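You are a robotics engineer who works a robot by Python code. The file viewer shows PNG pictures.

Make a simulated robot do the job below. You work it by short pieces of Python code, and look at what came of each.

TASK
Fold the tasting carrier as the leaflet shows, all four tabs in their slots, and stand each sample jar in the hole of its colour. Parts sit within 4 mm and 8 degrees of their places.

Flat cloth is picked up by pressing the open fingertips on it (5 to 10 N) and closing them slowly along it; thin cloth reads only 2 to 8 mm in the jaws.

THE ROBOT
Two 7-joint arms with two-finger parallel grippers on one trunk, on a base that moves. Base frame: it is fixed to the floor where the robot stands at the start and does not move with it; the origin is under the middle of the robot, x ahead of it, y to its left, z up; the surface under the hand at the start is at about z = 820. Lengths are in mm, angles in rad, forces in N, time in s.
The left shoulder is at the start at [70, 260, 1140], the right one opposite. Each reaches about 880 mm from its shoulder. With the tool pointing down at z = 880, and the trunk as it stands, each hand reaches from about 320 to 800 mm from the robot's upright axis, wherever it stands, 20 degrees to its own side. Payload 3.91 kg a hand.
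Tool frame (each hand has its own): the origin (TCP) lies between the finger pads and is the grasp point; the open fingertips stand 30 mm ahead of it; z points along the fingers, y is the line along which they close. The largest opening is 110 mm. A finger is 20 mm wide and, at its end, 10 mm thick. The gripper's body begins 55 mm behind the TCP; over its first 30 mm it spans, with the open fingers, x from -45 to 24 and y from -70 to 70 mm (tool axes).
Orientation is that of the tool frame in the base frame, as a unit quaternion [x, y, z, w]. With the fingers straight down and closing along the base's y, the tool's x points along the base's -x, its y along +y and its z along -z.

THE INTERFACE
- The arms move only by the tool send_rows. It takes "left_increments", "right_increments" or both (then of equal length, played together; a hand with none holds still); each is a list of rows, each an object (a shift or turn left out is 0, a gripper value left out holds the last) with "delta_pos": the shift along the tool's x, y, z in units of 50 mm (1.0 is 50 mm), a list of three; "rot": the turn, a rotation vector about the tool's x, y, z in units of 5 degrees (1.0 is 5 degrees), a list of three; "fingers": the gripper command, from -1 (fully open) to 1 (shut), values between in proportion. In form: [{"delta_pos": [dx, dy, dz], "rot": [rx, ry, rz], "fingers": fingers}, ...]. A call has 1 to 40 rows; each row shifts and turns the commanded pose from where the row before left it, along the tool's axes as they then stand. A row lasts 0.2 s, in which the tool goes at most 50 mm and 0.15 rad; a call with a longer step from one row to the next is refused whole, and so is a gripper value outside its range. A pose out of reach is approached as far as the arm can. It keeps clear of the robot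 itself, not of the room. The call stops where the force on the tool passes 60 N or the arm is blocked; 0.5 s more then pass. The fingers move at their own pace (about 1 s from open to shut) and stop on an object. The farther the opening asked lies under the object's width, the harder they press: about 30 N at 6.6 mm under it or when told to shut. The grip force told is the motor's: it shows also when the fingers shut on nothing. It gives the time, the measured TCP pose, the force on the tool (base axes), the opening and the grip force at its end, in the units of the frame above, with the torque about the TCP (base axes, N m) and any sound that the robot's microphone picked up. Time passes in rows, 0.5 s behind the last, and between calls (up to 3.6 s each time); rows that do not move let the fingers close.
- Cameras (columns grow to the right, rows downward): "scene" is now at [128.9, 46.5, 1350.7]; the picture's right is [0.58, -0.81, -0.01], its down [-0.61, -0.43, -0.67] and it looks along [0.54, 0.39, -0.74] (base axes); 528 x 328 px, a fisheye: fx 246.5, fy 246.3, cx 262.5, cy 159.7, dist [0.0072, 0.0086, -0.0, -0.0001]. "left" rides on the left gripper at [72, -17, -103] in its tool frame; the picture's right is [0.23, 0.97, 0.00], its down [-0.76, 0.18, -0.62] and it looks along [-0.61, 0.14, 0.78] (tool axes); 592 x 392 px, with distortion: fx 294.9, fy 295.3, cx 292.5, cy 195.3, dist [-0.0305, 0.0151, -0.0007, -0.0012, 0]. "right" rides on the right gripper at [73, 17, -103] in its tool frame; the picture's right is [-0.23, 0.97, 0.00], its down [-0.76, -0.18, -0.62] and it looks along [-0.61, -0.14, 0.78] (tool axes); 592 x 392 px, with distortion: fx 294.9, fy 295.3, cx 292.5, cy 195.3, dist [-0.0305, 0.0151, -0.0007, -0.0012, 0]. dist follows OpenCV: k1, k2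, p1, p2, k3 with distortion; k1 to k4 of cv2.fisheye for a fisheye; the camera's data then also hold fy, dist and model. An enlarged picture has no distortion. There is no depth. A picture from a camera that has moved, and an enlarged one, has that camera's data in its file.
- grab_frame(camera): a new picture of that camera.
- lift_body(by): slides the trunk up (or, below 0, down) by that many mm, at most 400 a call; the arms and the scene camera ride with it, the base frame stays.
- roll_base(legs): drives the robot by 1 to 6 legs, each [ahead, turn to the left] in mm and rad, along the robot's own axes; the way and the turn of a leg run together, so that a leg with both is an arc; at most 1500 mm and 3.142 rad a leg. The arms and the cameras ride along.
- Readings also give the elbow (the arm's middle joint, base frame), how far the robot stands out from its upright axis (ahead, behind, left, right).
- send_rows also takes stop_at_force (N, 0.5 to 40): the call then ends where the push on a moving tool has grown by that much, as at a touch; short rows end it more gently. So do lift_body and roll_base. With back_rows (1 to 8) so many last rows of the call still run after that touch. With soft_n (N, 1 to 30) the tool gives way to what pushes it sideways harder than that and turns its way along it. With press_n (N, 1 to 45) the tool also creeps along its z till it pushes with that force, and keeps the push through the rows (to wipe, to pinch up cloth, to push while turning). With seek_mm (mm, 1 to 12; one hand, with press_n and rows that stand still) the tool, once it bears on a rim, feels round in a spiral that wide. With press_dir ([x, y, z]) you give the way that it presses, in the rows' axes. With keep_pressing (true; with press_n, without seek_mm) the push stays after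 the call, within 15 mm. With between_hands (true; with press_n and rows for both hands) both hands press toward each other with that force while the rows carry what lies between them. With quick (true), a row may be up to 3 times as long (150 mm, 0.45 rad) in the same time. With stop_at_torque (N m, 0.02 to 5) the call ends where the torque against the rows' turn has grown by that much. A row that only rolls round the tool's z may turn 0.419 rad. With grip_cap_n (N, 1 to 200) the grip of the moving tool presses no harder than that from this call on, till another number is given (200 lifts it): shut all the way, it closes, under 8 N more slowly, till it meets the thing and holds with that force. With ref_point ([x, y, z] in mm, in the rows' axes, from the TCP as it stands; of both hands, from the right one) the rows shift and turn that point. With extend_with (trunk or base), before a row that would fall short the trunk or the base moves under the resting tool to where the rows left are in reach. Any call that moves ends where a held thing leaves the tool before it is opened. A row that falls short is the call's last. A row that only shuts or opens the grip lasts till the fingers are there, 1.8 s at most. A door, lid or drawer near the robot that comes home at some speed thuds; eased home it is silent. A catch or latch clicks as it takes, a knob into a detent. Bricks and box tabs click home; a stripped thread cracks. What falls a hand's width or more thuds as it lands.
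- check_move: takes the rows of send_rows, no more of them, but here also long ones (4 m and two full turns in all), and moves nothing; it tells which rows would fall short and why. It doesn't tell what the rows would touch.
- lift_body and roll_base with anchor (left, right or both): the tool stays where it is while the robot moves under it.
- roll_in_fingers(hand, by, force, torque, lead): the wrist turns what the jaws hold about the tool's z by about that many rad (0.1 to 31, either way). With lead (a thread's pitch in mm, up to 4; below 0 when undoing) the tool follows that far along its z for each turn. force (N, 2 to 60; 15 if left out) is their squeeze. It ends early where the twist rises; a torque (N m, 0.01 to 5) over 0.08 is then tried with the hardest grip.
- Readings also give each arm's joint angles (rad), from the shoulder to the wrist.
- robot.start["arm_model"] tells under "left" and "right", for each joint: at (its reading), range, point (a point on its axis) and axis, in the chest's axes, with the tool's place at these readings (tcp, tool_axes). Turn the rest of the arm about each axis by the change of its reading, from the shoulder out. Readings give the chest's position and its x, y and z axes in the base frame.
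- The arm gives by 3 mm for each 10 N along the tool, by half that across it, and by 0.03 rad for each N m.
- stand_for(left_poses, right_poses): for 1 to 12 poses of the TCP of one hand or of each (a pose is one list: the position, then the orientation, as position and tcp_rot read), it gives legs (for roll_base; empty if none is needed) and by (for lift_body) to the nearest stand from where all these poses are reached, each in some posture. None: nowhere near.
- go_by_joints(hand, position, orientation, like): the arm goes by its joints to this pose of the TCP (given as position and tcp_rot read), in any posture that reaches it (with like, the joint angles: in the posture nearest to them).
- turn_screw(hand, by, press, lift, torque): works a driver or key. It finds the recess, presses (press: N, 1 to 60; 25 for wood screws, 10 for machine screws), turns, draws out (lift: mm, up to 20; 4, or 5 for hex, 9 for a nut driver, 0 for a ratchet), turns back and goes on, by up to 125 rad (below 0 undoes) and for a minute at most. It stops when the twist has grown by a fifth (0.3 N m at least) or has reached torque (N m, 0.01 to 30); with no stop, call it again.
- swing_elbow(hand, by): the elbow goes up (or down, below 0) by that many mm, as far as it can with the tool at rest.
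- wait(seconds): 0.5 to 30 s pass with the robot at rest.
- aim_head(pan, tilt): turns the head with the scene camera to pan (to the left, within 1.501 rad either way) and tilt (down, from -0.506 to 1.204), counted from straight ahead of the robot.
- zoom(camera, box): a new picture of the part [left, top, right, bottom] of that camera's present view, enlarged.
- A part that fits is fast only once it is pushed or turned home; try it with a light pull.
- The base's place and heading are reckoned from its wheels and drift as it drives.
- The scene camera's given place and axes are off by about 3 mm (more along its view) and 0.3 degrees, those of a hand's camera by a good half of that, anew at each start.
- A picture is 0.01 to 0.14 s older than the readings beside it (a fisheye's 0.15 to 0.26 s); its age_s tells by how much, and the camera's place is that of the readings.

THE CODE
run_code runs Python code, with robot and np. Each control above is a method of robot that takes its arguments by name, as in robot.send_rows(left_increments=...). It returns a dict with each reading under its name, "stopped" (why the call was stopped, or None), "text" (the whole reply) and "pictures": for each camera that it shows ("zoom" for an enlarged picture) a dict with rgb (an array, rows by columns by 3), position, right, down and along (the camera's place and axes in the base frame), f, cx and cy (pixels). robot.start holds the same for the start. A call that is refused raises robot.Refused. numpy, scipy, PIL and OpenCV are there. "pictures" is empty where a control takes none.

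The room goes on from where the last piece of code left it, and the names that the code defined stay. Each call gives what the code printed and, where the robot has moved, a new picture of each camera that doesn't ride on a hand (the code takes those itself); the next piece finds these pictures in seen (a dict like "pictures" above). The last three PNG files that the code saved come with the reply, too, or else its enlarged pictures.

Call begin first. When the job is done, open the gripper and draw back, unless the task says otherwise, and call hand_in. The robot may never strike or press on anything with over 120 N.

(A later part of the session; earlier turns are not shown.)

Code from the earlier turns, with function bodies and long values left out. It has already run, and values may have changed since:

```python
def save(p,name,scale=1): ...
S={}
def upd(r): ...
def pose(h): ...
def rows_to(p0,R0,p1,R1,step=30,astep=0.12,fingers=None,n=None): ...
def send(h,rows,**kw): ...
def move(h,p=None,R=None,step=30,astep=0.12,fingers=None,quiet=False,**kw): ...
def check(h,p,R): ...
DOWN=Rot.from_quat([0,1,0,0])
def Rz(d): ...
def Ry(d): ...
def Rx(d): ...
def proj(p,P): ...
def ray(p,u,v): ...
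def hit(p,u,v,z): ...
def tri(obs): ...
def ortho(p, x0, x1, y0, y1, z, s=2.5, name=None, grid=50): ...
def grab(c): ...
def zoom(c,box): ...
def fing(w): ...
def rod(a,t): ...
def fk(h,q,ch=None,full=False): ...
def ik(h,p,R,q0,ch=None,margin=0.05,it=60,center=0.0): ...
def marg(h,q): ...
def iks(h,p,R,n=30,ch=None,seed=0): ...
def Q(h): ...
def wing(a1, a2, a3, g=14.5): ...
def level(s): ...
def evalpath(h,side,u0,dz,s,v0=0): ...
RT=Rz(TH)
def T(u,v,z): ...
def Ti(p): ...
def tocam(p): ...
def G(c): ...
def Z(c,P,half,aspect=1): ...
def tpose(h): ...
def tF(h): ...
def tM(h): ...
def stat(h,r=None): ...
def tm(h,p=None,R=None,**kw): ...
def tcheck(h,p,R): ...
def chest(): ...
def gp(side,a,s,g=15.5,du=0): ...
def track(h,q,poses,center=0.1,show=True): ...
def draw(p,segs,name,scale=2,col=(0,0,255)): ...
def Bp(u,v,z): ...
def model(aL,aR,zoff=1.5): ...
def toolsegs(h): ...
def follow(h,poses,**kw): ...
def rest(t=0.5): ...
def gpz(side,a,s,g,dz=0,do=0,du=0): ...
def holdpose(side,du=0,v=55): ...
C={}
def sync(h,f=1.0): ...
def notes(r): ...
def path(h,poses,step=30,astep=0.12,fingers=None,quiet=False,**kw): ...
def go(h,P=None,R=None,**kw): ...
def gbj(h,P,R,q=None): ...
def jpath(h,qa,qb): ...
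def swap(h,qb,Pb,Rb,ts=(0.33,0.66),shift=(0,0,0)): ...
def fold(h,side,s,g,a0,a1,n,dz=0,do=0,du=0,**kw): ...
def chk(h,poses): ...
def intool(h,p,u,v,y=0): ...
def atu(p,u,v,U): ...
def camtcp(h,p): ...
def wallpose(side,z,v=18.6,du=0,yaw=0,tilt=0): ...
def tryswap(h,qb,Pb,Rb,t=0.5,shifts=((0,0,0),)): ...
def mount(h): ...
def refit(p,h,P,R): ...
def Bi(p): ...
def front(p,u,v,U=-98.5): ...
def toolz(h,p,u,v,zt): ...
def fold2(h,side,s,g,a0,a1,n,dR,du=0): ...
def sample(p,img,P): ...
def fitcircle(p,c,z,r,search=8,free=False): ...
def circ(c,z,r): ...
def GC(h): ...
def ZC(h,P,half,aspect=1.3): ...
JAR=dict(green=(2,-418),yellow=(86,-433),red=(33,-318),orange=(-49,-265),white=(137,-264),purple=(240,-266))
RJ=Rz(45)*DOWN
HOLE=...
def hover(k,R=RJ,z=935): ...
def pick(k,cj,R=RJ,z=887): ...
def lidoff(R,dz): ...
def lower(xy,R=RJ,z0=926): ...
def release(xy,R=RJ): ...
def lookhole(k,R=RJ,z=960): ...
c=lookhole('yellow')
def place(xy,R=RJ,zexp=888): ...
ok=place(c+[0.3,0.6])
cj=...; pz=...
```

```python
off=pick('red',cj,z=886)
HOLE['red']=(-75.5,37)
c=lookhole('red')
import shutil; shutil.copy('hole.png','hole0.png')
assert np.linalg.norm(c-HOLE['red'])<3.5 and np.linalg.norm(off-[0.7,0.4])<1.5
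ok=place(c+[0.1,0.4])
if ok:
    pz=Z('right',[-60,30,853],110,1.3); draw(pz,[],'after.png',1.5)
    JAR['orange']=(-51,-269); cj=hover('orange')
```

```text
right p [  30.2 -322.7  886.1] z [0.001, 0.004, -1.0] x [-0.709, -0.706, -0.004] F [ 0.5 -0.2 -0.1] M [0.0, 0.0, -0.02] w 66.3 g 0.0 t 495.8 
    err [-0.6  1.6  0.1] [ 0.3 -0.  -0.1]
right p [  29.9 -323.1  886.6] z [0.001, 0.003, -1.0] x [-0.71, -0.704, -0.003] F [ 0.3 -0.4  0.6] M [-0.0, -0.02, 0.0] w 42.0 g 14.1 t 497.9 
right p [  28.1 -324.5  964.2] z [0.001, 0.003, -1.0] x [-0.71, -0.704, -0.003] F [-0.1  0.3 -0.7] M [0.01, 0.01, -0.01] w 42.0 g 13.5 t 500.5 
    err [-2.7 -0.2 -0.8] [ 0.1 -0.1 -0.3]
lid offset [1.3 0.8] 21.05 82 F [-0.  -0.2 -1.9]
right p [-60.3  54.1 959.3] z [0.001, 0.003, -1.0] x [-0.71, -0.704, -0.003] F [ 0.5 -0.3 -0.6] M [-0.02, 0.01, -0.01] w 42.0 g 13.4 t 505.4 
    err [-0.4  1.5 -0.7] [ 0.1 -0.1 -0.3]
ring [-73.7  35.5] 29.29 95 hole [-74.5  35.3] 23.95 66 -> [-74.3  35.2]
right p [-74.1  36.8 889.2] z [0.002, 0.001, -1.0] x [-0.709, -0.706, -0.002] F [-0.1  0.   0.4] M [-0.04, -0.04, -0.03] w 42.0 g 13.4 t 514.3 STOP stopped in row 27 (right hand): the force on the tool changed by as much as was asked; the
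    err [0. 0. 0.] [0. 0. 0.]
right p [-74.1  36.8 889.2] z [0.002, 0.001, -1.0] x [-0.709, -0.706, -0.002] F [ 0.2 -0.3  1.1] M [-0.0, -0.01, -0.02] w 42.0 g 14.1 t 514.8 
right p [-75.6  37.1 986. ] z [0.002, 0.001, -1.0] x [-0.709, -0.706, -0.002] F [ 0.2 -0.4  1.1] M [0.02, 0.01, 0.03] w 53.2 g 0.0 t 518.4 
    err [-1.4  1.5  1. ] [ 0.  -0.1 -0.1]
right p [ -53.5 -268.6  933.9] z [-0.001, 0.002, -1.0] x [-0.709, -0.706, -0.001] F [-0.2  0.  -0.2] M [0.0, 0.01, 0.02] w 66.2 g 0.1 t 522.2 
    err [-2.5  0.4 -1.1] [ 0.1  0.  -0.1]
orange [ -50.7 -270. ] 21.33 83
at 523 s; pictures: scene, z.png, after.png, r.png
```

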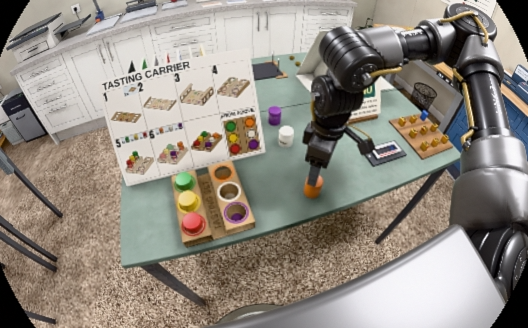

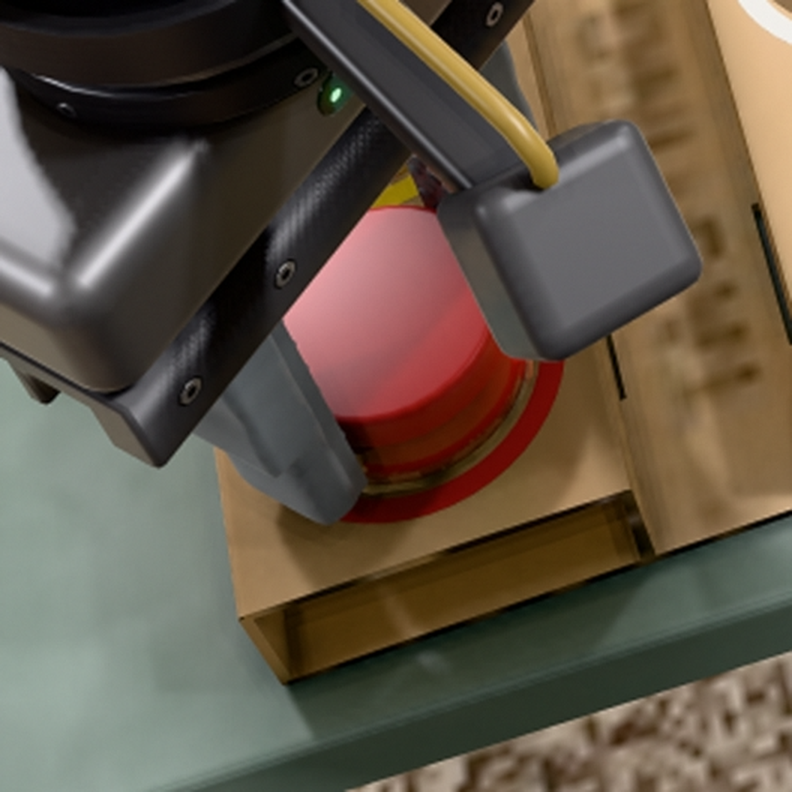

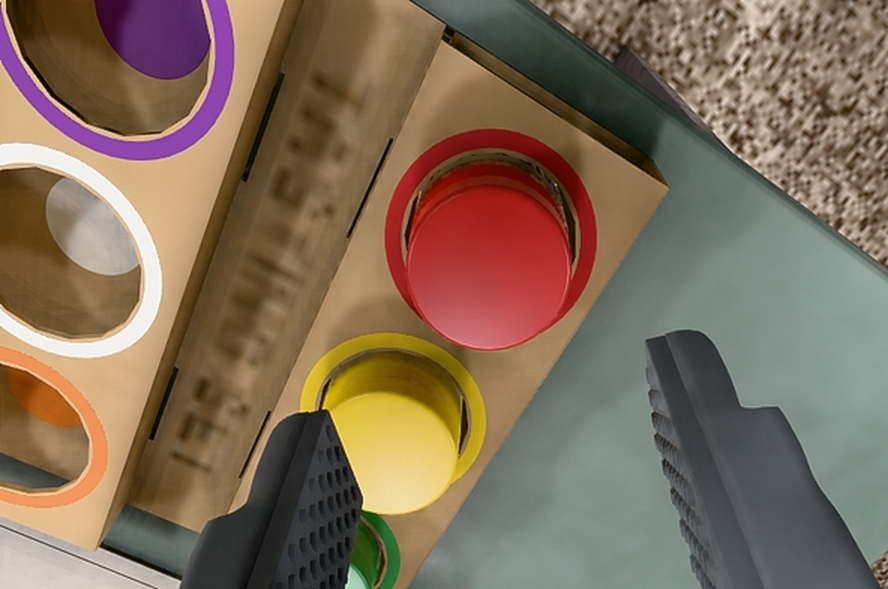

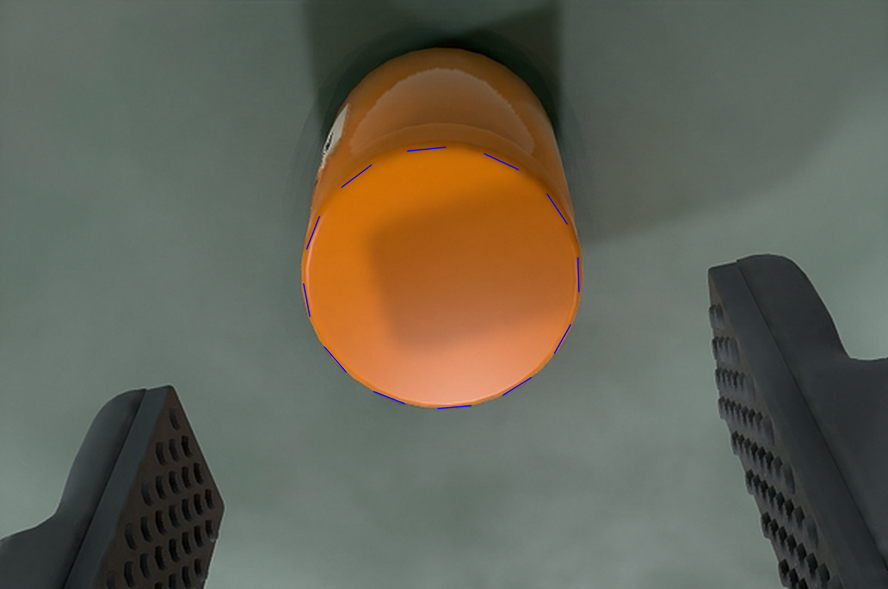

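```python
off=pick('orange',cj,z=886)
HOLE['orange']=(52.7,-62)
c=lookhole('orange')
assert np.linalg.norm(c-HOLE['orange'])<3.5 and np.linalg.norm(off-[0.7,0.4])<1.5
ok=place(c+[0.1,0.4])
if ok:
    pz=Z('right',[30,-40,853],110,1.3); draw(pz,[],'after.png',1.5)
    go('right',[20,-340,1060],Rz(70)*DOWN); rest()
    pr=GC('right'); draw(pr,[],'r.png')
    zs=Z('scene',[170,-200,950],70); draw(zs,[],'z.png')
```

```text
right p [ -52.3 -268.3  883.4] z [-0.003, 0.001, -1.0] x [-0.709, -0.706, 0.001] F [-0.1 -0.6  0.6] M [-0.01, -0.01, -0.01] w 66.2 g 0.0 t 525.3 
    err [-1.6  1.8 -2.6] [ 0.1  0.1 -0.1]
right p [ -51.9 -267.8  883.6] z [-0.005, 0.003, -1.0] x [-0.709, -0.706, 0.002] F [-0.2  0.2  0.1] M [0.02, -0.01, 0.0] w 42.2 g 14.3 t 527.5 
right p [ -51.2 -270.9  963.7] z [-0.003, 0.001, -1.0] x [-0.709, -0.706, 0.001] F [-0.6  0.1 -1.3] M [0.01, -0.01, 0.0] w 42.2 g 14.3 t 530.0 
    err [-0.5 -0.9 -1.3] [ 0.1  0.1 -0.1]
lid offset [-0.1 -0.8] 21.48 70 F [ 0.4 -0.4 -1. ]
right p [ 67.6 -44.8 958.7] z [-0.004, 0.001, -1.0] x [-0.709, -0.706, 0.003] F [ 0.2  0.1 -0.9] M [0.01, 0.02, -0.02] w 42.2 g 14.3 t 533.7 
    err [-0.7  1.6 -1.3] [ 0.   0.3 -0.1]
ring [ 54.6 -62.3] 29.52 92 hole [ 54.5 -62.5] 23.58 93 -> [ 53.6 -62.8]
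right p [ 52.1 -62.1 918.4] z [-0.005, 0.003, -1.0] x [-0.709, -0.706, 0.002] F [-0.8 -0.5 -0.8] M [-0.07, 0.03, 0.0] w 42.2 g 14.0 t 538.7 STOP stopped in row 7 (right hand): the force on the tool changed by as much as was asked; the 
    err [0. 0. 0.] [0. 0. 0.]
right p [ 52.1 -62.1 918.4] z [-0.005, 0.003, -1.0] x [-0.709, -0.706, 0.002] F [-0.2 -0.6 -0.1] M [-0.07, 0.07, 0.02] w 42.2 g 14.8 t 539.2 
NOT released 918.4
at 539 s; pictures: scene, lid.png, hole.png, z.png
```

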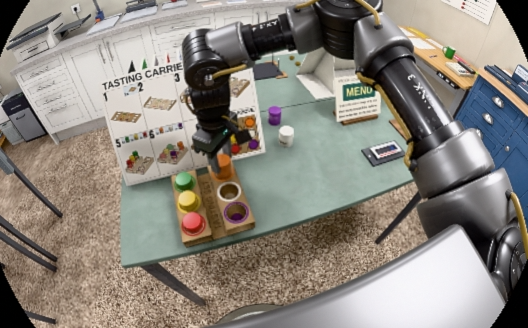

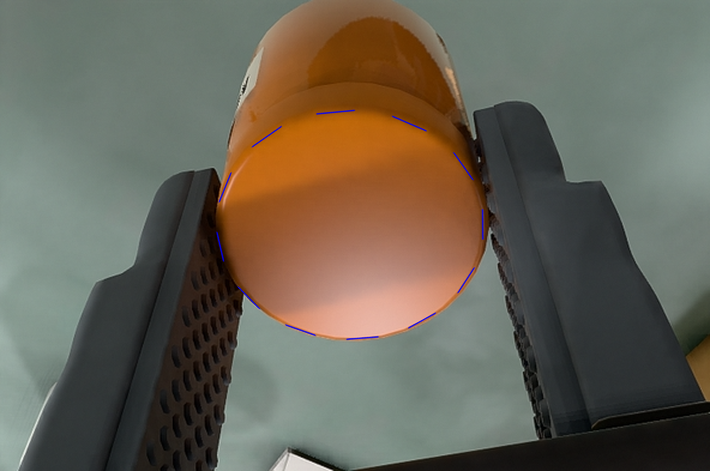

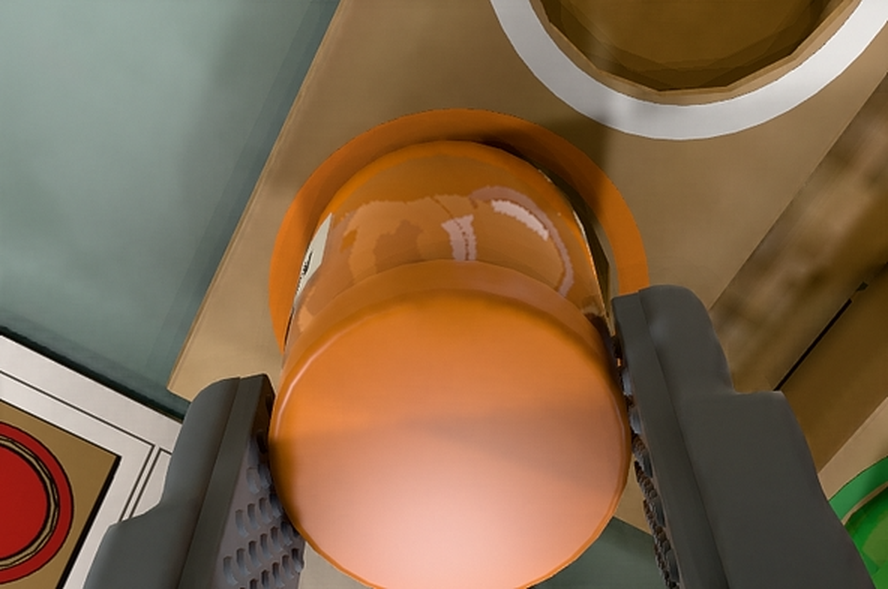

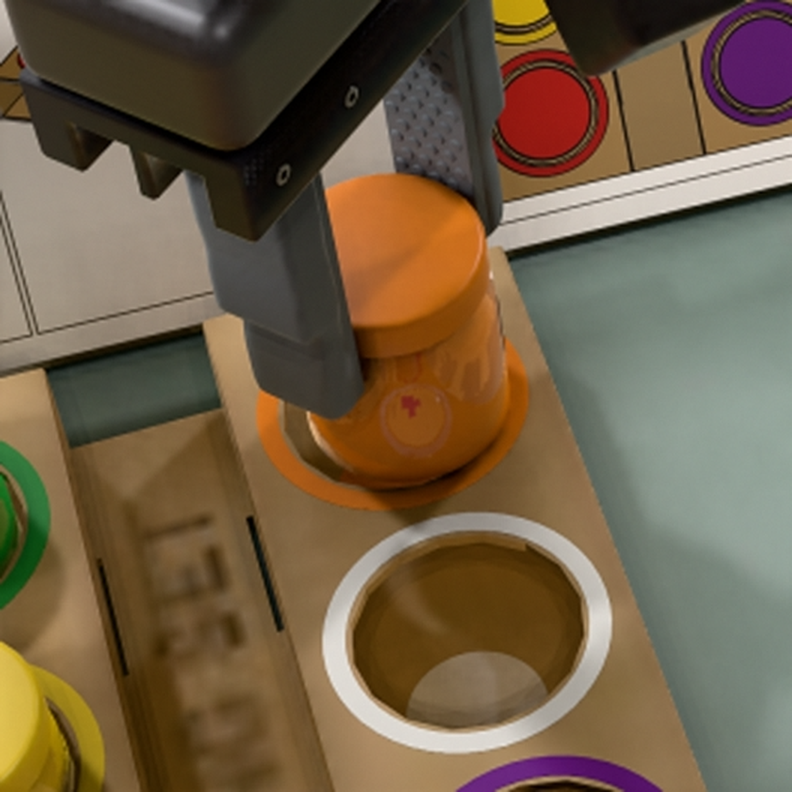

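```python
xy=c+[0.1,0.4]; C['right']=(np.array([xy[0],xy[1],919.0]),RJ)
go('right',[xy[0],xy[1],924],RJ,step=3,quiet=True)
xy=xy+[0.7,2.4]
go('right',[xy[0],xy[1],924],RJ,quiet=True)
r=go('right',[xy[0],xy[1],883],RJ,step=1.5,stop_at_force=2.0); rest(); stat('right')
pz=Z('right',[xy[0],xy[1],853],75,1.3); draw(pz,[],'hole.png',1.5)
zs=Z('scene',[xy[0],xy[1],853],28); draw(zs,[],'z.png',1.5)
```

```text
right p [ 53.1 -60.1 887.5] z [-0.005, 0.003, -1.0] x [-0.709, -0.706, 0.002] F [-1.1  0.4 -0.8] M [0.03, -0.02, 0.02] w 42.2 g 14.0 t 546.2 STOP stopped in row 26 (right hand): the force on the tool changed by as much as was asked; the
    err [0. 0. 0.] [0. 0. 0.]
right p [ 52.4 -59.3 886.9] z [-0.003, 0.001, -1.0] x [-0.709, -0.706, 0.001] F [-0.7  0.7 -0.7] M [0.02, 0.01, -0.02] w 42.2 g 14.1 t 546.7
at 547 s; pictures: scene, hole.png, z.png
```

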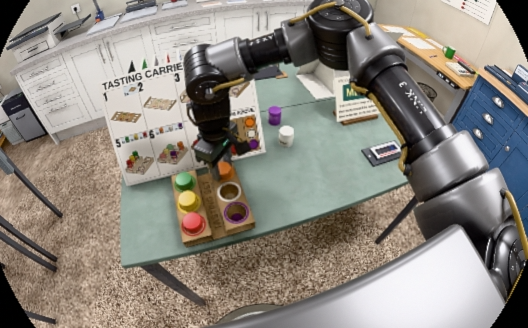

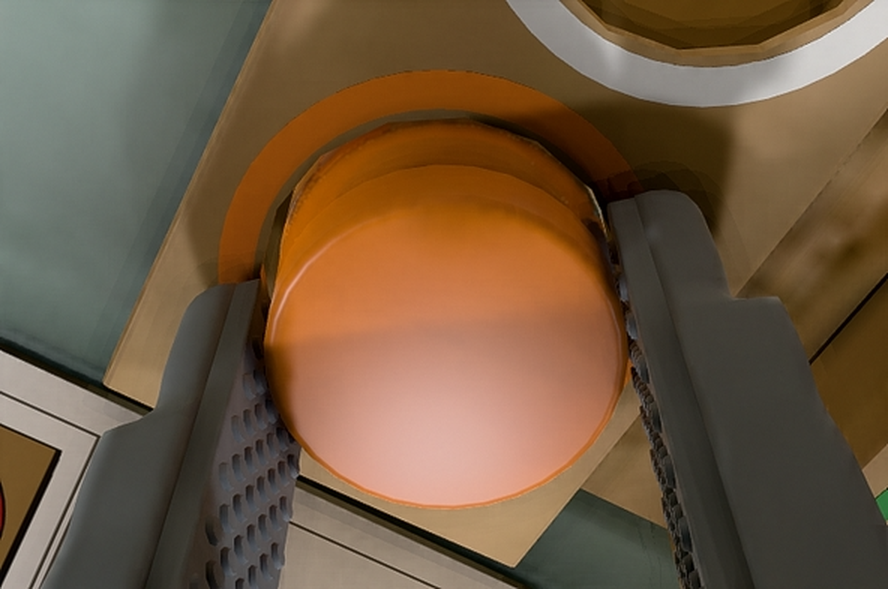

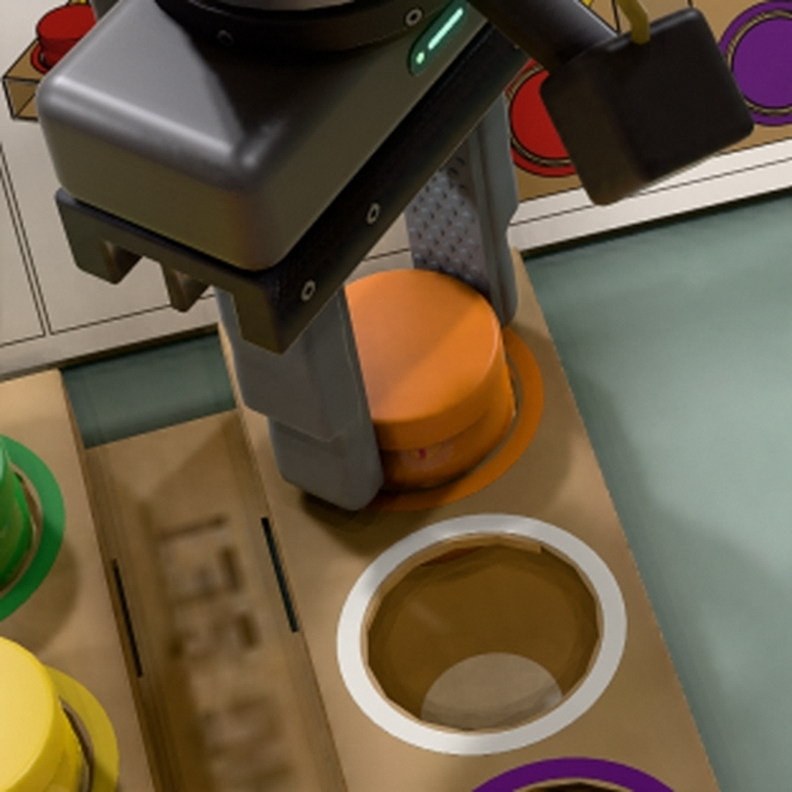

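```python
release(xy)
pz=Z('right',[30,-40,853],110,1.3); draw(pz,[],'after.png',1.5)
go('right',[20,-340,1060],Rz(70)*DOWN); rest()
pr=GC('right'); draw(pr,[],'r.png')
zs=Z('scene',[170,-200,950],70); draw(zs,[],'z.png')
```

```text
right p [ 53.5 -60.7 984.9] z [-0.005, 0.003, -1.0] x [-0.709, -0.706, 0.002] F [-0.2  0.6 -0.3] M [0.03, 0.04, 0.01] w 52.8 g 0.1 t 550.2 
    err [-0.9 -0.8 -0.1] [ 0.2  0.3 -0.1]
right p [  18.3 -340.6 1059.3] z [-0.002, -0.001, -1.0] x [-0.347, -0.938, 0.002] F [ 0.4  1.8 -0.7] M [-0.01, 0.0, -0.01] w 52.8 g 0.2 t 552.6 
    err [-1.7 -0.6 -0.7] [-0.1  0.1 -0.3]
at 553 s; pictures: scene, after.png, r.png, z.png
```

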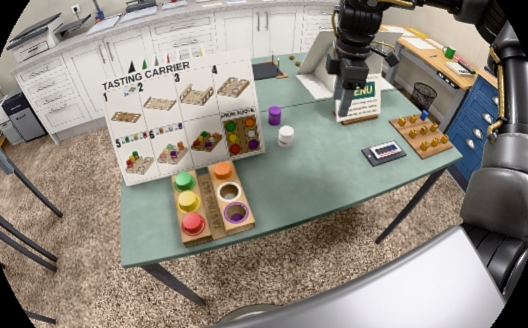

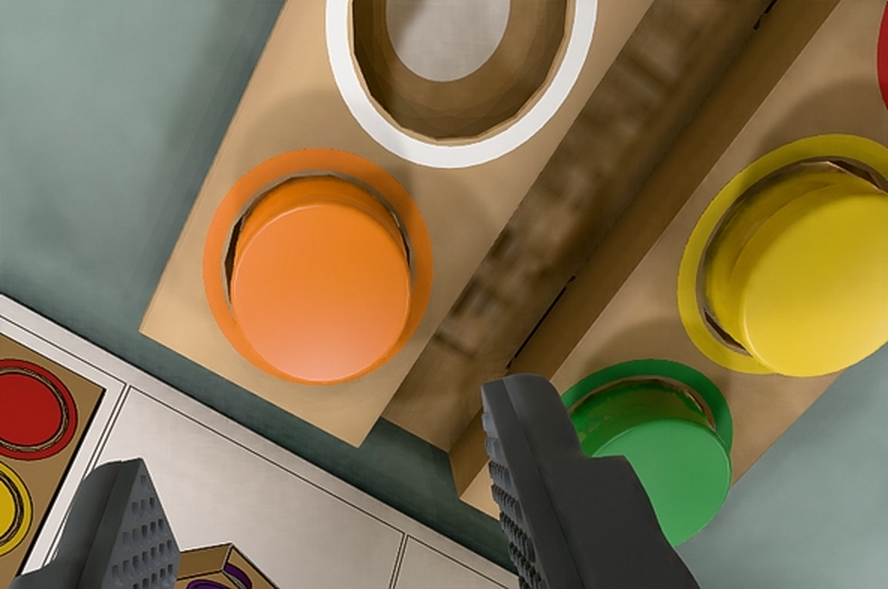

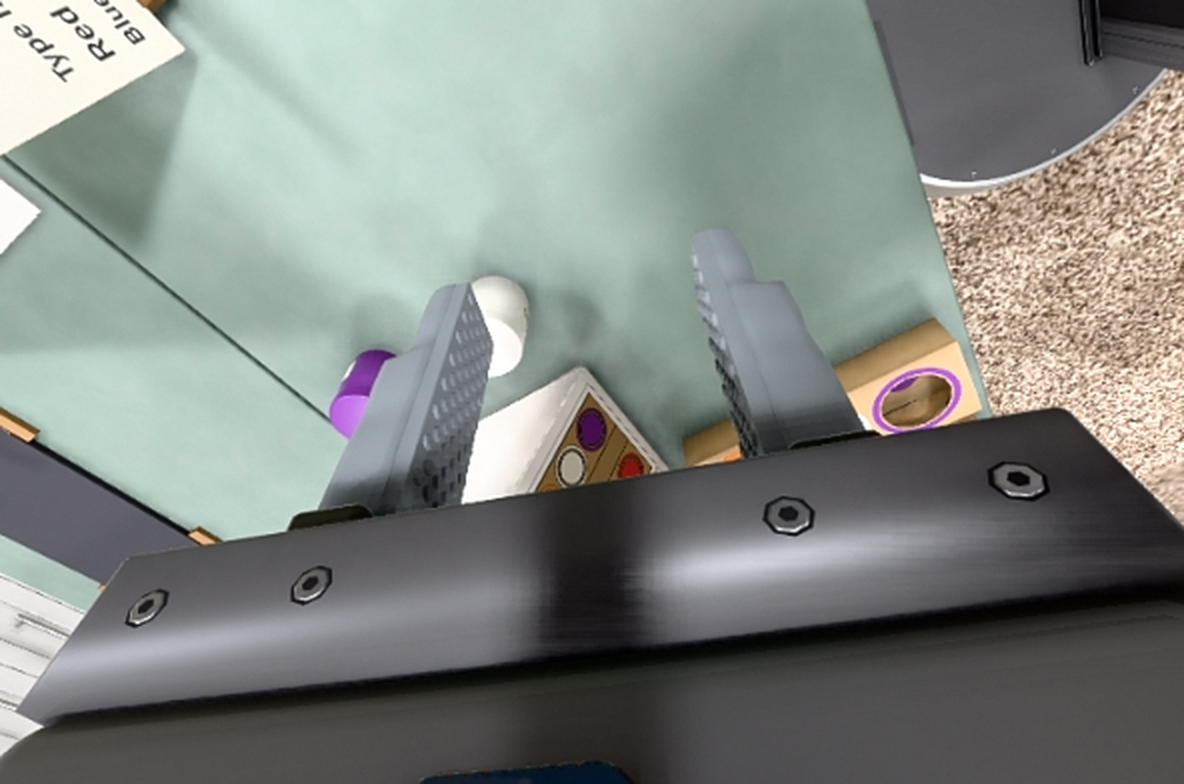

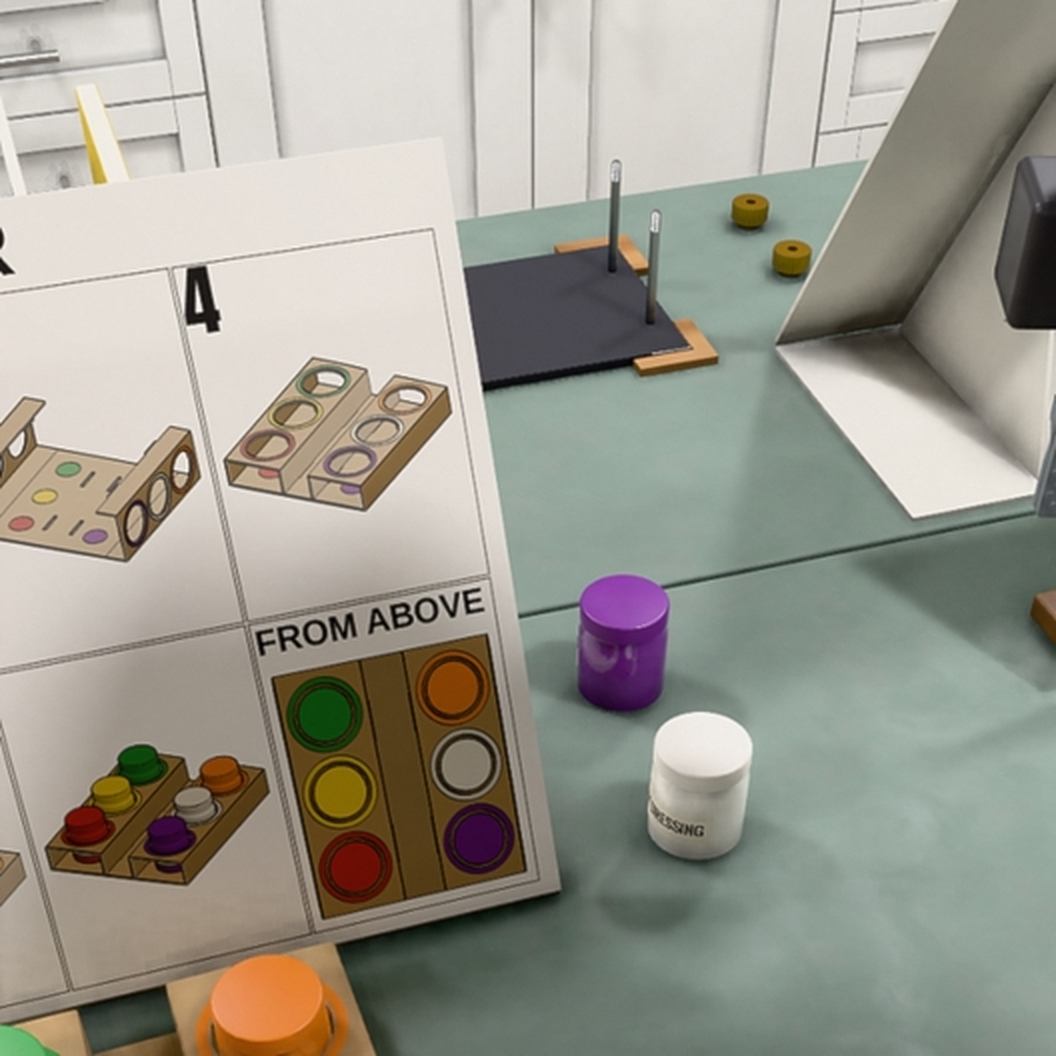

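```python
b1=hit(pr,582/2,367/2,823); b2=hit(zs,560/2,890/2,823); print(b1,b2)
o,d=ray(zs,441/2,137/2); top=o+d*(b2[1]-o[1])/d[1]; print('top',top)
top=top+(b1-b2)
def edge_dist(P):
    e=top-b1; t=np.clip((P-b1)@e/(e@e),0,1); return np.linalg.norm(P-(b1+t*e))
JAR['white']=(137,-269); JAR['purple']=(241,-271)
cp,cA=chest()
for k in('white','purple'):
  for nm,R in (('yaw90',Rz(90)*DOWN),('y90 t12',Rx(12)*Rz(90)*DOWN),('y90 t12 p15',Ry(-15)*Rx(12)*Rz(90)*DOWN)):
    for dz in (0,-90):
      ch=(cp+[0,0,dz],cA); o=[]
      for z in (950,886):
        q,e=ik('right',T(*JAR[k],z),RT*R,Q('right'),ch,center=0.2); p,Rm,pts,_=fk('right',q,ch,True); pts=[Ti(x) for x in pts]
        fore=min(edge_dist(pts[3]+(pts[5]-pts[3])*t) for t in np.linspace(0,1,20)); hand=min(edge_dist(pts[5]+(Ti(p)-pts[5])*t) for t in np.linspace(0,.7,20))
        o.append((round(e,1),np.round(q,2).tolist(),'fore',round(fore),'hand',round(hand)))
      print(k,nm,dz,R.apply([0,0,1]).round(2).tolist(),o)
```

```text
[ 117.2 -195.3  823. ] [ 116.1 -194.1  823. ]
top [ 263.5 -194.1 1081.6]
white yaw90 0 [0.0, 0.0, -1.0] [(np.float64(0.0), [2.02, 0.36, -2.24, 1.4, -1.15, 0.5, 0.99], 'fore', 158, 'hand', 104), (np.float64(0.0), [1.88, 0.38, -2.19, 1.38, -1.13, 0.38, 0.99], 'fore', 131, 'hand', 85)]
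white yaw90 -90 [0.0, 0.0, -1.0] [(np.float64(0.0), [2.2, 0.29, -2.34, 1.34, -1.17, 0.71, 0.94], 'fore', 158, 'hand', 104), (np.float64(0.0), [2.07, 0.34, -2.27, 1.39, -1.15, 0.56, 0.98], 'fore', 131, 'hand', 85)]
white y90 t12 0 [0.0, 0.21, -0.98] [(np.float64(0.0), [1.97, 0.49, -2.13, 1.4, -1.09, 0.54, 0.94], 'fore', 178, 'hand', 113), (np.float64(0.0), [1.82, 0.51, -2.07, 1.39, -1.07, 0.42, 0.91], 'fore', 155, 'hand', 95)]
white y90 t12 -90 [0.0, 0.21, -0.98] [(np.float64(0.0), [2.16, 0.43, -2.23, 1.35, -1.12, 0.74, 0.93], 'fore', 178, 'hand', 113), (np.float64(0.0), [2.02, 0.48, -2.15, 1.4, -1.1, 0.59, 0.95], 'fore', 155, 'hand', 95)]
white y90 t12 p15 0 [0.25, 0.21, -0.94] [(np.float64(0.0), [1.92, 0.65, -1.96, 1.66, -1.05, 0.16, 1.01], 'fore', 210, 'hand', 121), (np.float64(0.0), [1.76, 0.66, -1.91, 1.64, -1.02, 0.05, 0.96], 'fore', 184, 'hand', 101)]
white y90 t12 p15 -90 [0.25, 0.21, -0.94] [(np.float64(0.0), [2.13, 0.61, -2.03, 1.62, -1.09, 0.35, 1.03], 'fore', 210, 'hand', 121), (np.float64(0.0), [1.98, 0.64, -1.98, 1.66, -1.06, 0.22, 1.02], 'fore', 184, 'hand', 101)]
purple yaw90 0 [0.0, 0.0, -1.0] [(np.float64(27.3), [1.86, 0.06, -2.52, 0.68, -1.11, 0.92, 0.7], 'fore', 98, 'hand', 67), (np.float64(11.7), [1.71, 0.02, -2.52, 0.51, -1.12, 0.89, 0.63], 'fore', 78, 'hand', 74)]
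purple yaw90 -90 [0.0, 0.0, -1.0] [(np.float64(65.2), [1.99, 0.04, -2.52, 0.67, -1.18, 1.03, 0.61], 'fore', 96, 'hand', 53), (np.float64(34.8), [1.9, 0.05, -2.52, 0.68, -1.14, 0.95, 0.68], 'fore', 77, 'hand', 67)]
purple y90 t12 0 [0.0, 0.21, -0.98] [(np.float64(1.8), [1.8, 0.09, -2.52, 0.51, -1.09, 1.1, 0.6], 'fore', 130, 'hand', 89), (np.float64(0.0), [1.72, 0.13, -2.48, 0.6, -0.93, 0.97, 0.72], 'fore', 116, 'hand', 100)]
purple y90 t12 -90 [0.0, 0.21, -0.98] [(np.float64(43.7), [1.97, 0.1, -2.52, 0.61, -1.13, 1.2, 0.64], 'fore', 127, 'hand', 72), (np.float64(11.2), [1.86, 0.1, -2.52, 0.58, -1.06, 1.11, 0.65], 'fore', 115, 'hand', 95)]
purple y90 t12 p15 0 [0.25, 0.21, -0.94] [(np.float64(0.0), [1.84, 0.41, -2.01, 1.05, -1.05, 0.39, 0.72], 'fore', 144, 'hand', 88), (np.float64(0.0), [1.7, 0.42, -1.94, 1.04, -1.02, 0.28, 0.67], 'fore', 128, 'hand', 95)]
purple y90 t12 p15 -90 [0.25, 0.21, -0.94] [(np.float64(0.0), [2.01, 0.34, -2.13, 0.99, -1.09, 0.59, 0.73], 'fore', 144, 'hand', 88), (np.float64(0.0), [1.89, 0.39, -2.04, 1.05, -1.06, 0.44, 0.72], 'fore', 128, 'hand', 95)]
at 553 s; pictures: none, as the robot has not moved
```

```python
R85=Rz(85)*DOWN
go('right',[120,-300,1000],R85,fingers=fing(62),stop_at_force=5)
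cj=hover('white',R85)
zs=Z('scene',[150,-230,950],60); draw(zs,[],'z.png',1.5)
```

```text
right p [ 118.  -299.2  999.5] z [0.001, -0.002, -1.0] x [-0.093, -0.996, 0.001] F [-0.3  0.3 -0.7] M [-0.03, 0.03, 0.01] w 62.2 g 0.2 t 558.5 
    err [-2.   0.8 -0.5] [-0.1 -0.1 -0.4]
right p [ 134.3 -270.3  935.9] z [-0.0, -0.003, -1.0] x [-0.093, -0.996, 0.003] F [-0.5 -0.4  0.5] M [0.02, -0.0, 0.01] w 66.2 g 0.1 t 560.6 
    err [-2.7 -1.3  0.9] [-0.2  0.  -0.4]
white [ 137.  -270.2] 21.33 113
at 561 s; pictures: scene, r.png, z.png
```

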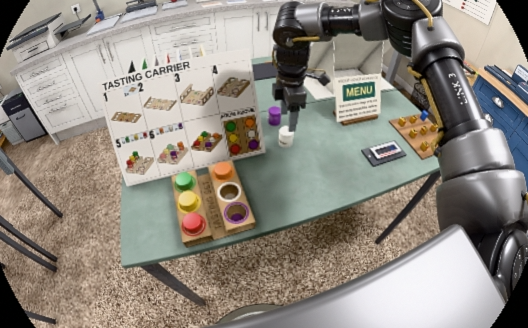

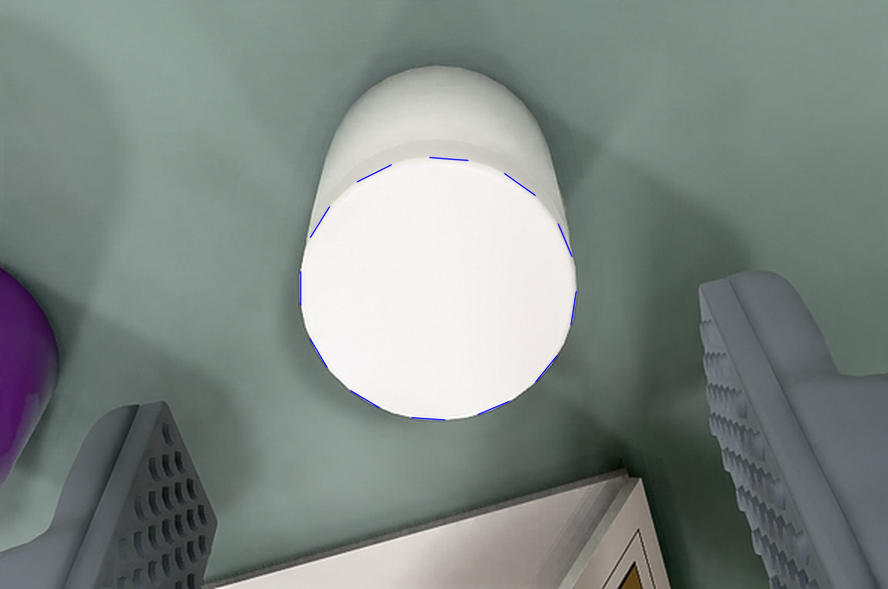

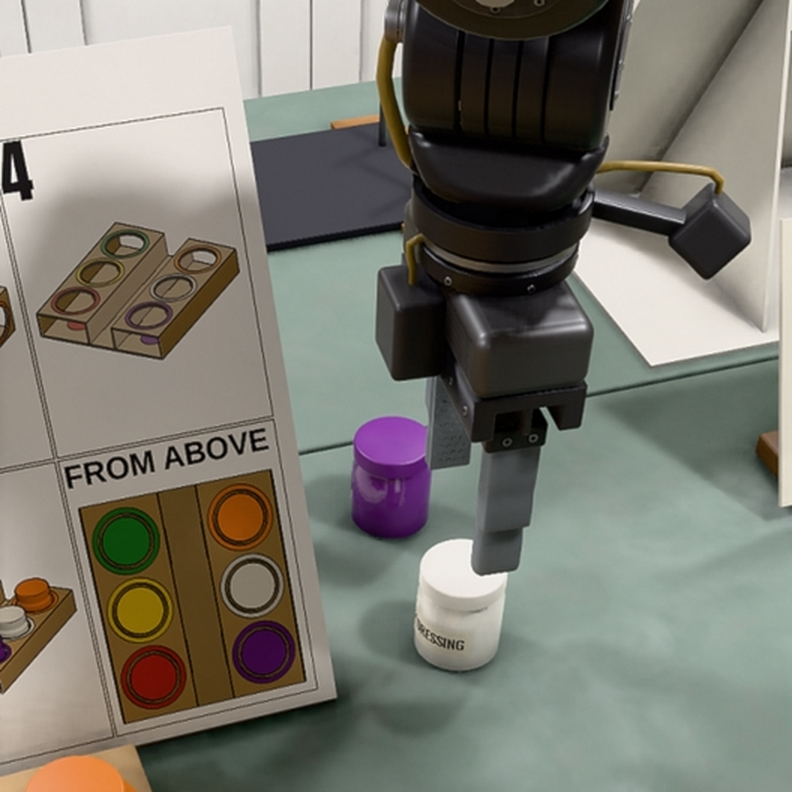

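```python
off=pick('white',cj,R85,z=886)
go('right',[20,-280,965],R85,quiet=True); go('right',[0,-200,965],RJ); rest()
off=lidoff(RJ,870-886)
HOLE['white']=(-8.5,-64.5)
c=lookhole('white')
assert np.linalg.norm(c-HOLE['white'])<3.8 and np.linalg.norm(off-[0.7,0.4])<2.5
ok=place(c-off+[1.2,1.4])
if ok:
    pz=Z('right',[-10,-55,853],110,1.3); draw(pz,[],'after.png',1.5)
```

```text
right p [ 136.2 -270.   886.6] z [-0.0, -0.003, -1.0] x [-0.093, -0.996, 0.003] F [-1.  -0.   0.7] M [-0.02, -0.01, 0.02] w 66.2 g 0.1 t 564.0 
    err [-0.8  0.2  0.6] [-0.2  0.  -0.4]
right p [ 136.  -270.   886.7] z [-0.0, -0.003, -1.0] x [-0.091, -0.996, 0.003] F [ 0.3  0.5 -0.3] M [-0.01, 0.02, -0.02] w 42.0 g 13.6 t 566.0 
right p [ 135.9 -270.5  965.8] z [-0.0, -0.003, -1.0] x [-0.091, -0.996, 0.003] F [ 0.1  0.3 -1.3] M [-0.02, -0.03, 0.01] w 42.0 g 14.2 t 568.6 
    err [-1.1 -0.3  0.8] [-0.2  0.  -0.2]
lid offset [-0.2  0.6] 21.67 91 F [ 0.6  0.7 -1.9]
right p [   0.2 -199.1  966.2] z [-0.004, -0.001, -1.0] x [-0.707, -0.707, 0.004] F [-0.6 -0.7 -1.2] M [-0.02, 0.0, 0.01] w 42.0 g 14.0 t 572.3 
    err [0.2 0.9 1.2] [-0.1  0.2 -0. ]
lid offset [0.8 0.8] 21.2 98 F [ 0.2 -0.3 -0.5]
right p [  5.9 -48.4 959.6] z [-0.002, -0.001, -1.0] x [-0.705, -0.709, 0.002] F [ 0.1  0.5 -1.6] M [-0.01, 0.02, -0.02] w 42.0 g 13.9 t 575.4 
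    err [-1.1  0.5 -0.4] [-0.   0.1  0.1]
ring [ -9.1 -63.9] 29.27 96 hole [-10.3 -64.6] 23.51 59 -> [ -9.7 -64.2]
right p [ -9.3 -63.6 889.4] z [-0.002, -0.001, -1.0] x [-0.705, -0.709, 0.002] F [ 0.  -0.3 -1.5] M [-0.04, 0.01, -0.01] w 42.0 g 14.4 t 584.5 STOP stopped in row 27 (right hand): the force on the tool changed by as much as was asked; the
    err [0. 0. 0.] [0. 0. 0.]
right p [ -9.3 -63.6 889.3] z [-0.002, -0.001, -1.0] x [-0.705, -0.709, 0.002] F [ 0.5  1.7 -1.4] M [0.01, -0.02, 0.0] w 42.0 g 13.9 t 585.0 
right p [ -9.8 -62.2 985.9] z [-0.002, -0.001, -1.0] x [-0.712, -0.702, 0.002] F [-0.5 -0.8  0.2] M [0.02, 0.01, 0.02] w 52.9 g 0.1 t 588.7 
    err [-0.5  1.5  0.9] [-0.   0.1 -0.4]
at 589 s; pictures: scene, hole.png, z.png, after.png
```

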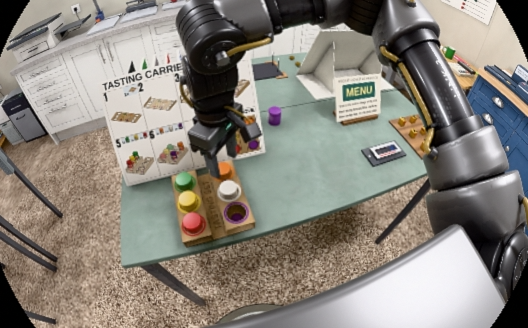

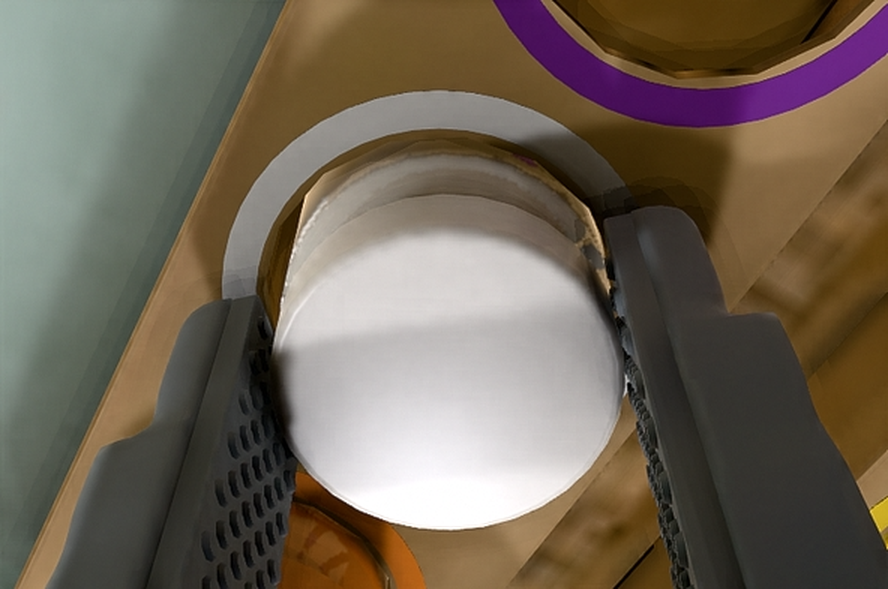

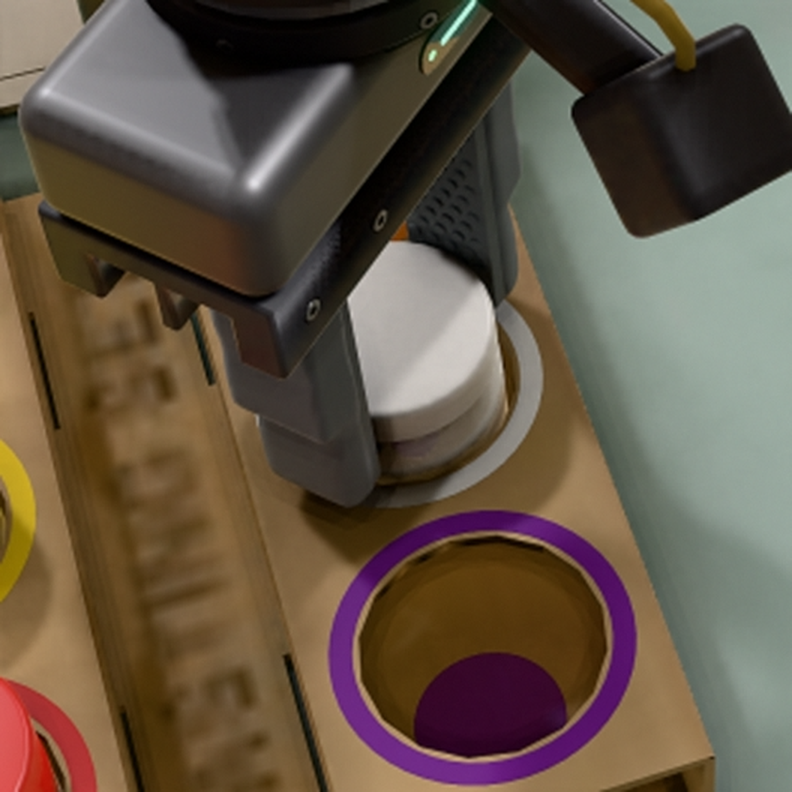

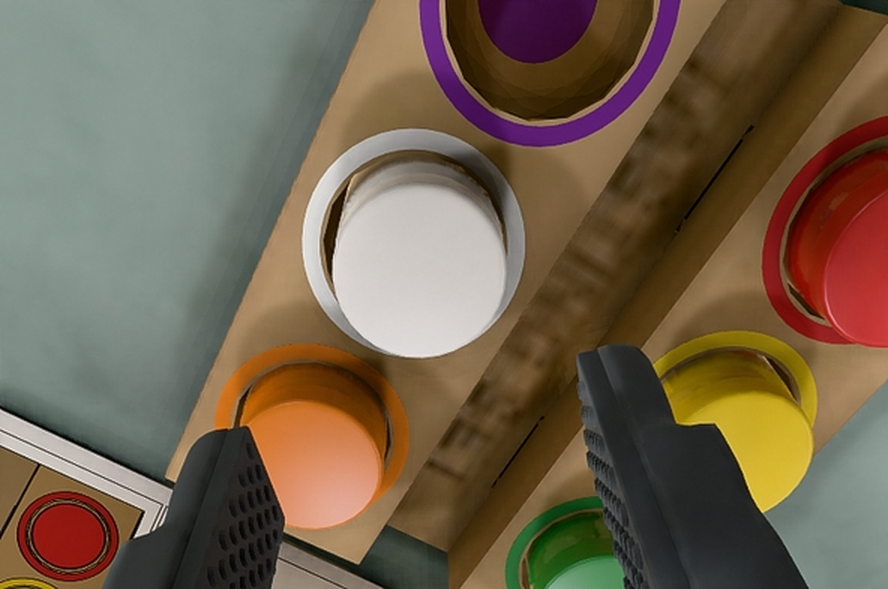

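```python
go('right',[0,-300,1010],Rz(90)*DOWN)
r=upd(robot.roll_base(legs=[[55,0]])); print(r['stopped'],Ti(S['robot x, y, heading'][:2]+[0]))
sync('left'); sync('right')
RP=Rx(12)*Rz(90)*DOWN; zt=RP.apply([0,0,1])
Pg=np.array([241,-271,864.])-22.8*zt
print(Pg,chk('right',[([200,-310,990],RP),(Pg-50*zt,RP),(Pg,RP)]))
go('right',[150,-320,1000],RP,fingers=fing(62))
go('right',Pg-60*zt+[0,-10,0],RP,step=8,stop_at_force=4); rest(); print(Q('right').tolist())
pz=ZC('right',[241,-271,870],75); cj,r,n=fitcircle(pz,JAR['purple'],870,21.2,search=9,free=True); print(cj,r,n); draw(pz,circ(cj,870,r),'r.png',1.5)
zs=Z('scene',[230,-230,980],60); draw(zs,[],'z.png',1.5)
```

```text
right p [  -0.7 -299.7 1008.3] z [0.003, 0.005, -1.0] x [-0.001, -1.0, -0.005] F [-0.7 -0.9  0.7] M [0.02, -0.01, -0.01] w 52.9 g 0.0 t 590.9 
    err [-0.7  0.3 -1.7] [ 0.3 -0.2 -0.1]
None [-412.6  -11.6    0. ]
[ 241.  -275.7  886.3] every row is in reach
right p [ 151.6 -322.1  997.6] z [-0.007, 0.207, -0.978] x [-0.002, -0.978, -0.207] F [-0.2 -0.6 -0.8] M [-0.01, -0.04, 0.02] w 62.1 g 0.1 t 593.7 
    err [ 1.6 -2.1 -2.4] [-0.1  0.4 -0.1]
right p [ 245.1 -298.6  943.5] z [-0.004, 0.204, -0.979] x [-0.002, -0.979, -0.204] F [ 0.5  0.2 -0.4] M [-0.02, 0.0, 0.01] w 62.1 g 0.0 t 598.5 
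    err [ 4.1 -0.4 -1.5] [-0.2  0.3 -0.1]
[1.911, 0.38, -2.234, 1.056, -1.098, 0.695, 0.733]
[ 236.1 -269.4] 21.236797641373123 102
at 599 s; pictures: scene, r.png, z.png
```

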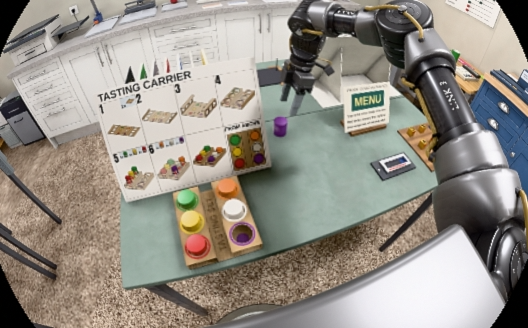

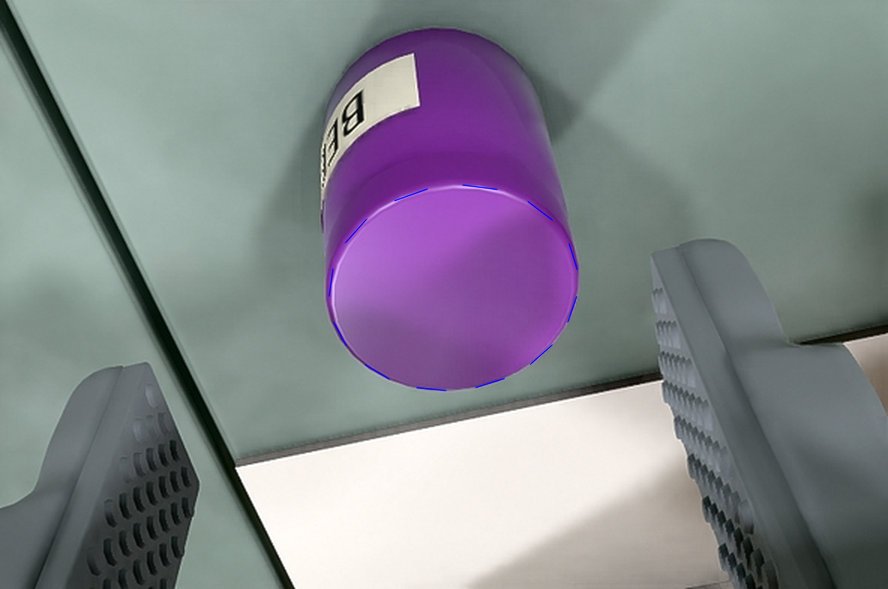

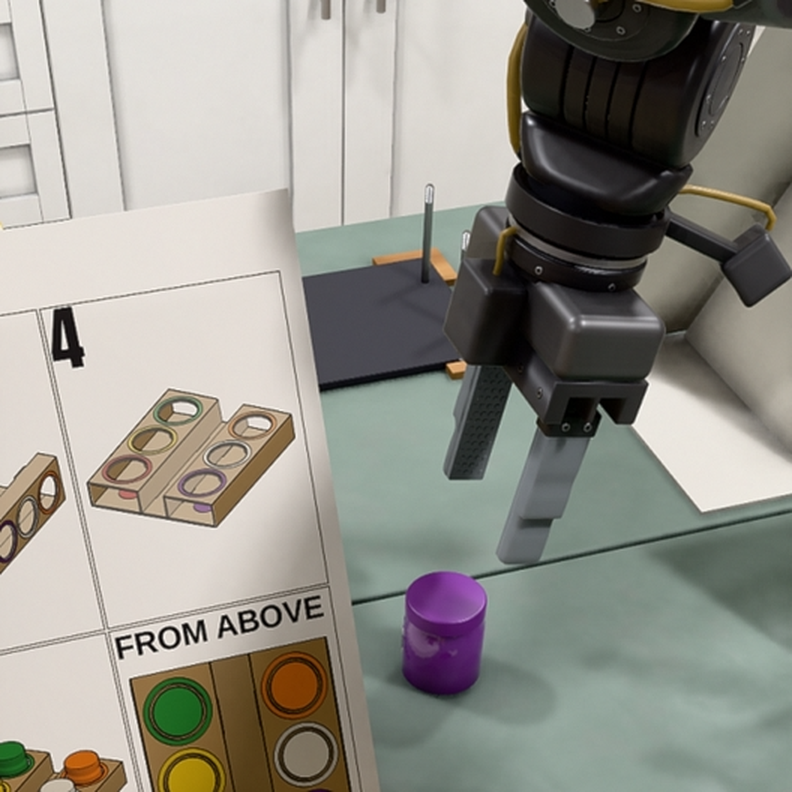

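```python
Pg=np.array([236.1,-270,865.5])-22.8*zt
go('right',Pg-30*zt,RP,step=8,quiet=True)
r=go('right',Pg,RP,step=4,stop_at_force=3); assert not r['stopped']
send('right',[{'fingers':1}],grip_cap_n=15); rest(); stat('right'); assert 39<S['right_grip_width']<45
go('right',Pg+[0,0,18],RP,step=4,quiet=True)
go('right',Pg+[0,-15,70],RP,step=12,quiet=True)
go('right',[20,-285,966],RP,quiet=True)
RP2=Rz(-40)*RP
print(chk('right',[([0,-200,966],RP2),([-60,-50,960],RP2),([-75,-70,888],RP2)]))
go('right',[0,-200,966],RP2); rest()
P=C['right'][0]; nom=22.8*RP2.apply([0,0,1]); dz=870-Pg[2]+1.5
pz=ZC('right',P+[0,0,-25],90); cc,r,n=fitcircle(pz,P[:2]+nom[:2],P[2]+dz,21.2,search=5,free=True); print(cc-P[:2],nom,r,n); draw(pz,circ(cc,P[2]+dz,r),'lid.png',1.5)
zs=Z('scene',P+[0,0,-30],30); draw(zs,[],'z.png',1.5)
```

```text
right p [ 238.4 -276.2  884.8] z [-0.004, 0.204, -0.979] x [-0.002, -0.979, -0.204] F [ 0.6  0.6 -0.3] M [-0.01, 0.02, 0.02] w 62.1 g 0.0 t 602.4 
    err [ 2.3 -1.4 -3. ] [-0.2  0.3 -0.1]
right p [ 238.3 -275.8  884.4] z [-0.003, 0.205, -0.979] x [-0.002, -0.979, -0.205] F [ 0.3 -0.5 -0.2] M [0.03, -0.01, 0.03] w 41.9 g 13.8 t 604.3 
every row is in reach
right p [   2.3 -204.   965.5] z [0.13, 0.16, -0.979] x [-0.623, -0.755, -0.206] F [-0.3 -0.5 -0.8] M [0.0, 0.0, 0.0] w 41.9 g 13.4 t 610.8 
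    err [ 2.3 -4.  -0.5] [-0.   0.1  0.5]
[5.4 6.4] [  3.    3.6 -22.3] 21.201688198466424 88
at 611 s; pictures: scene, lid.png, z.png
```

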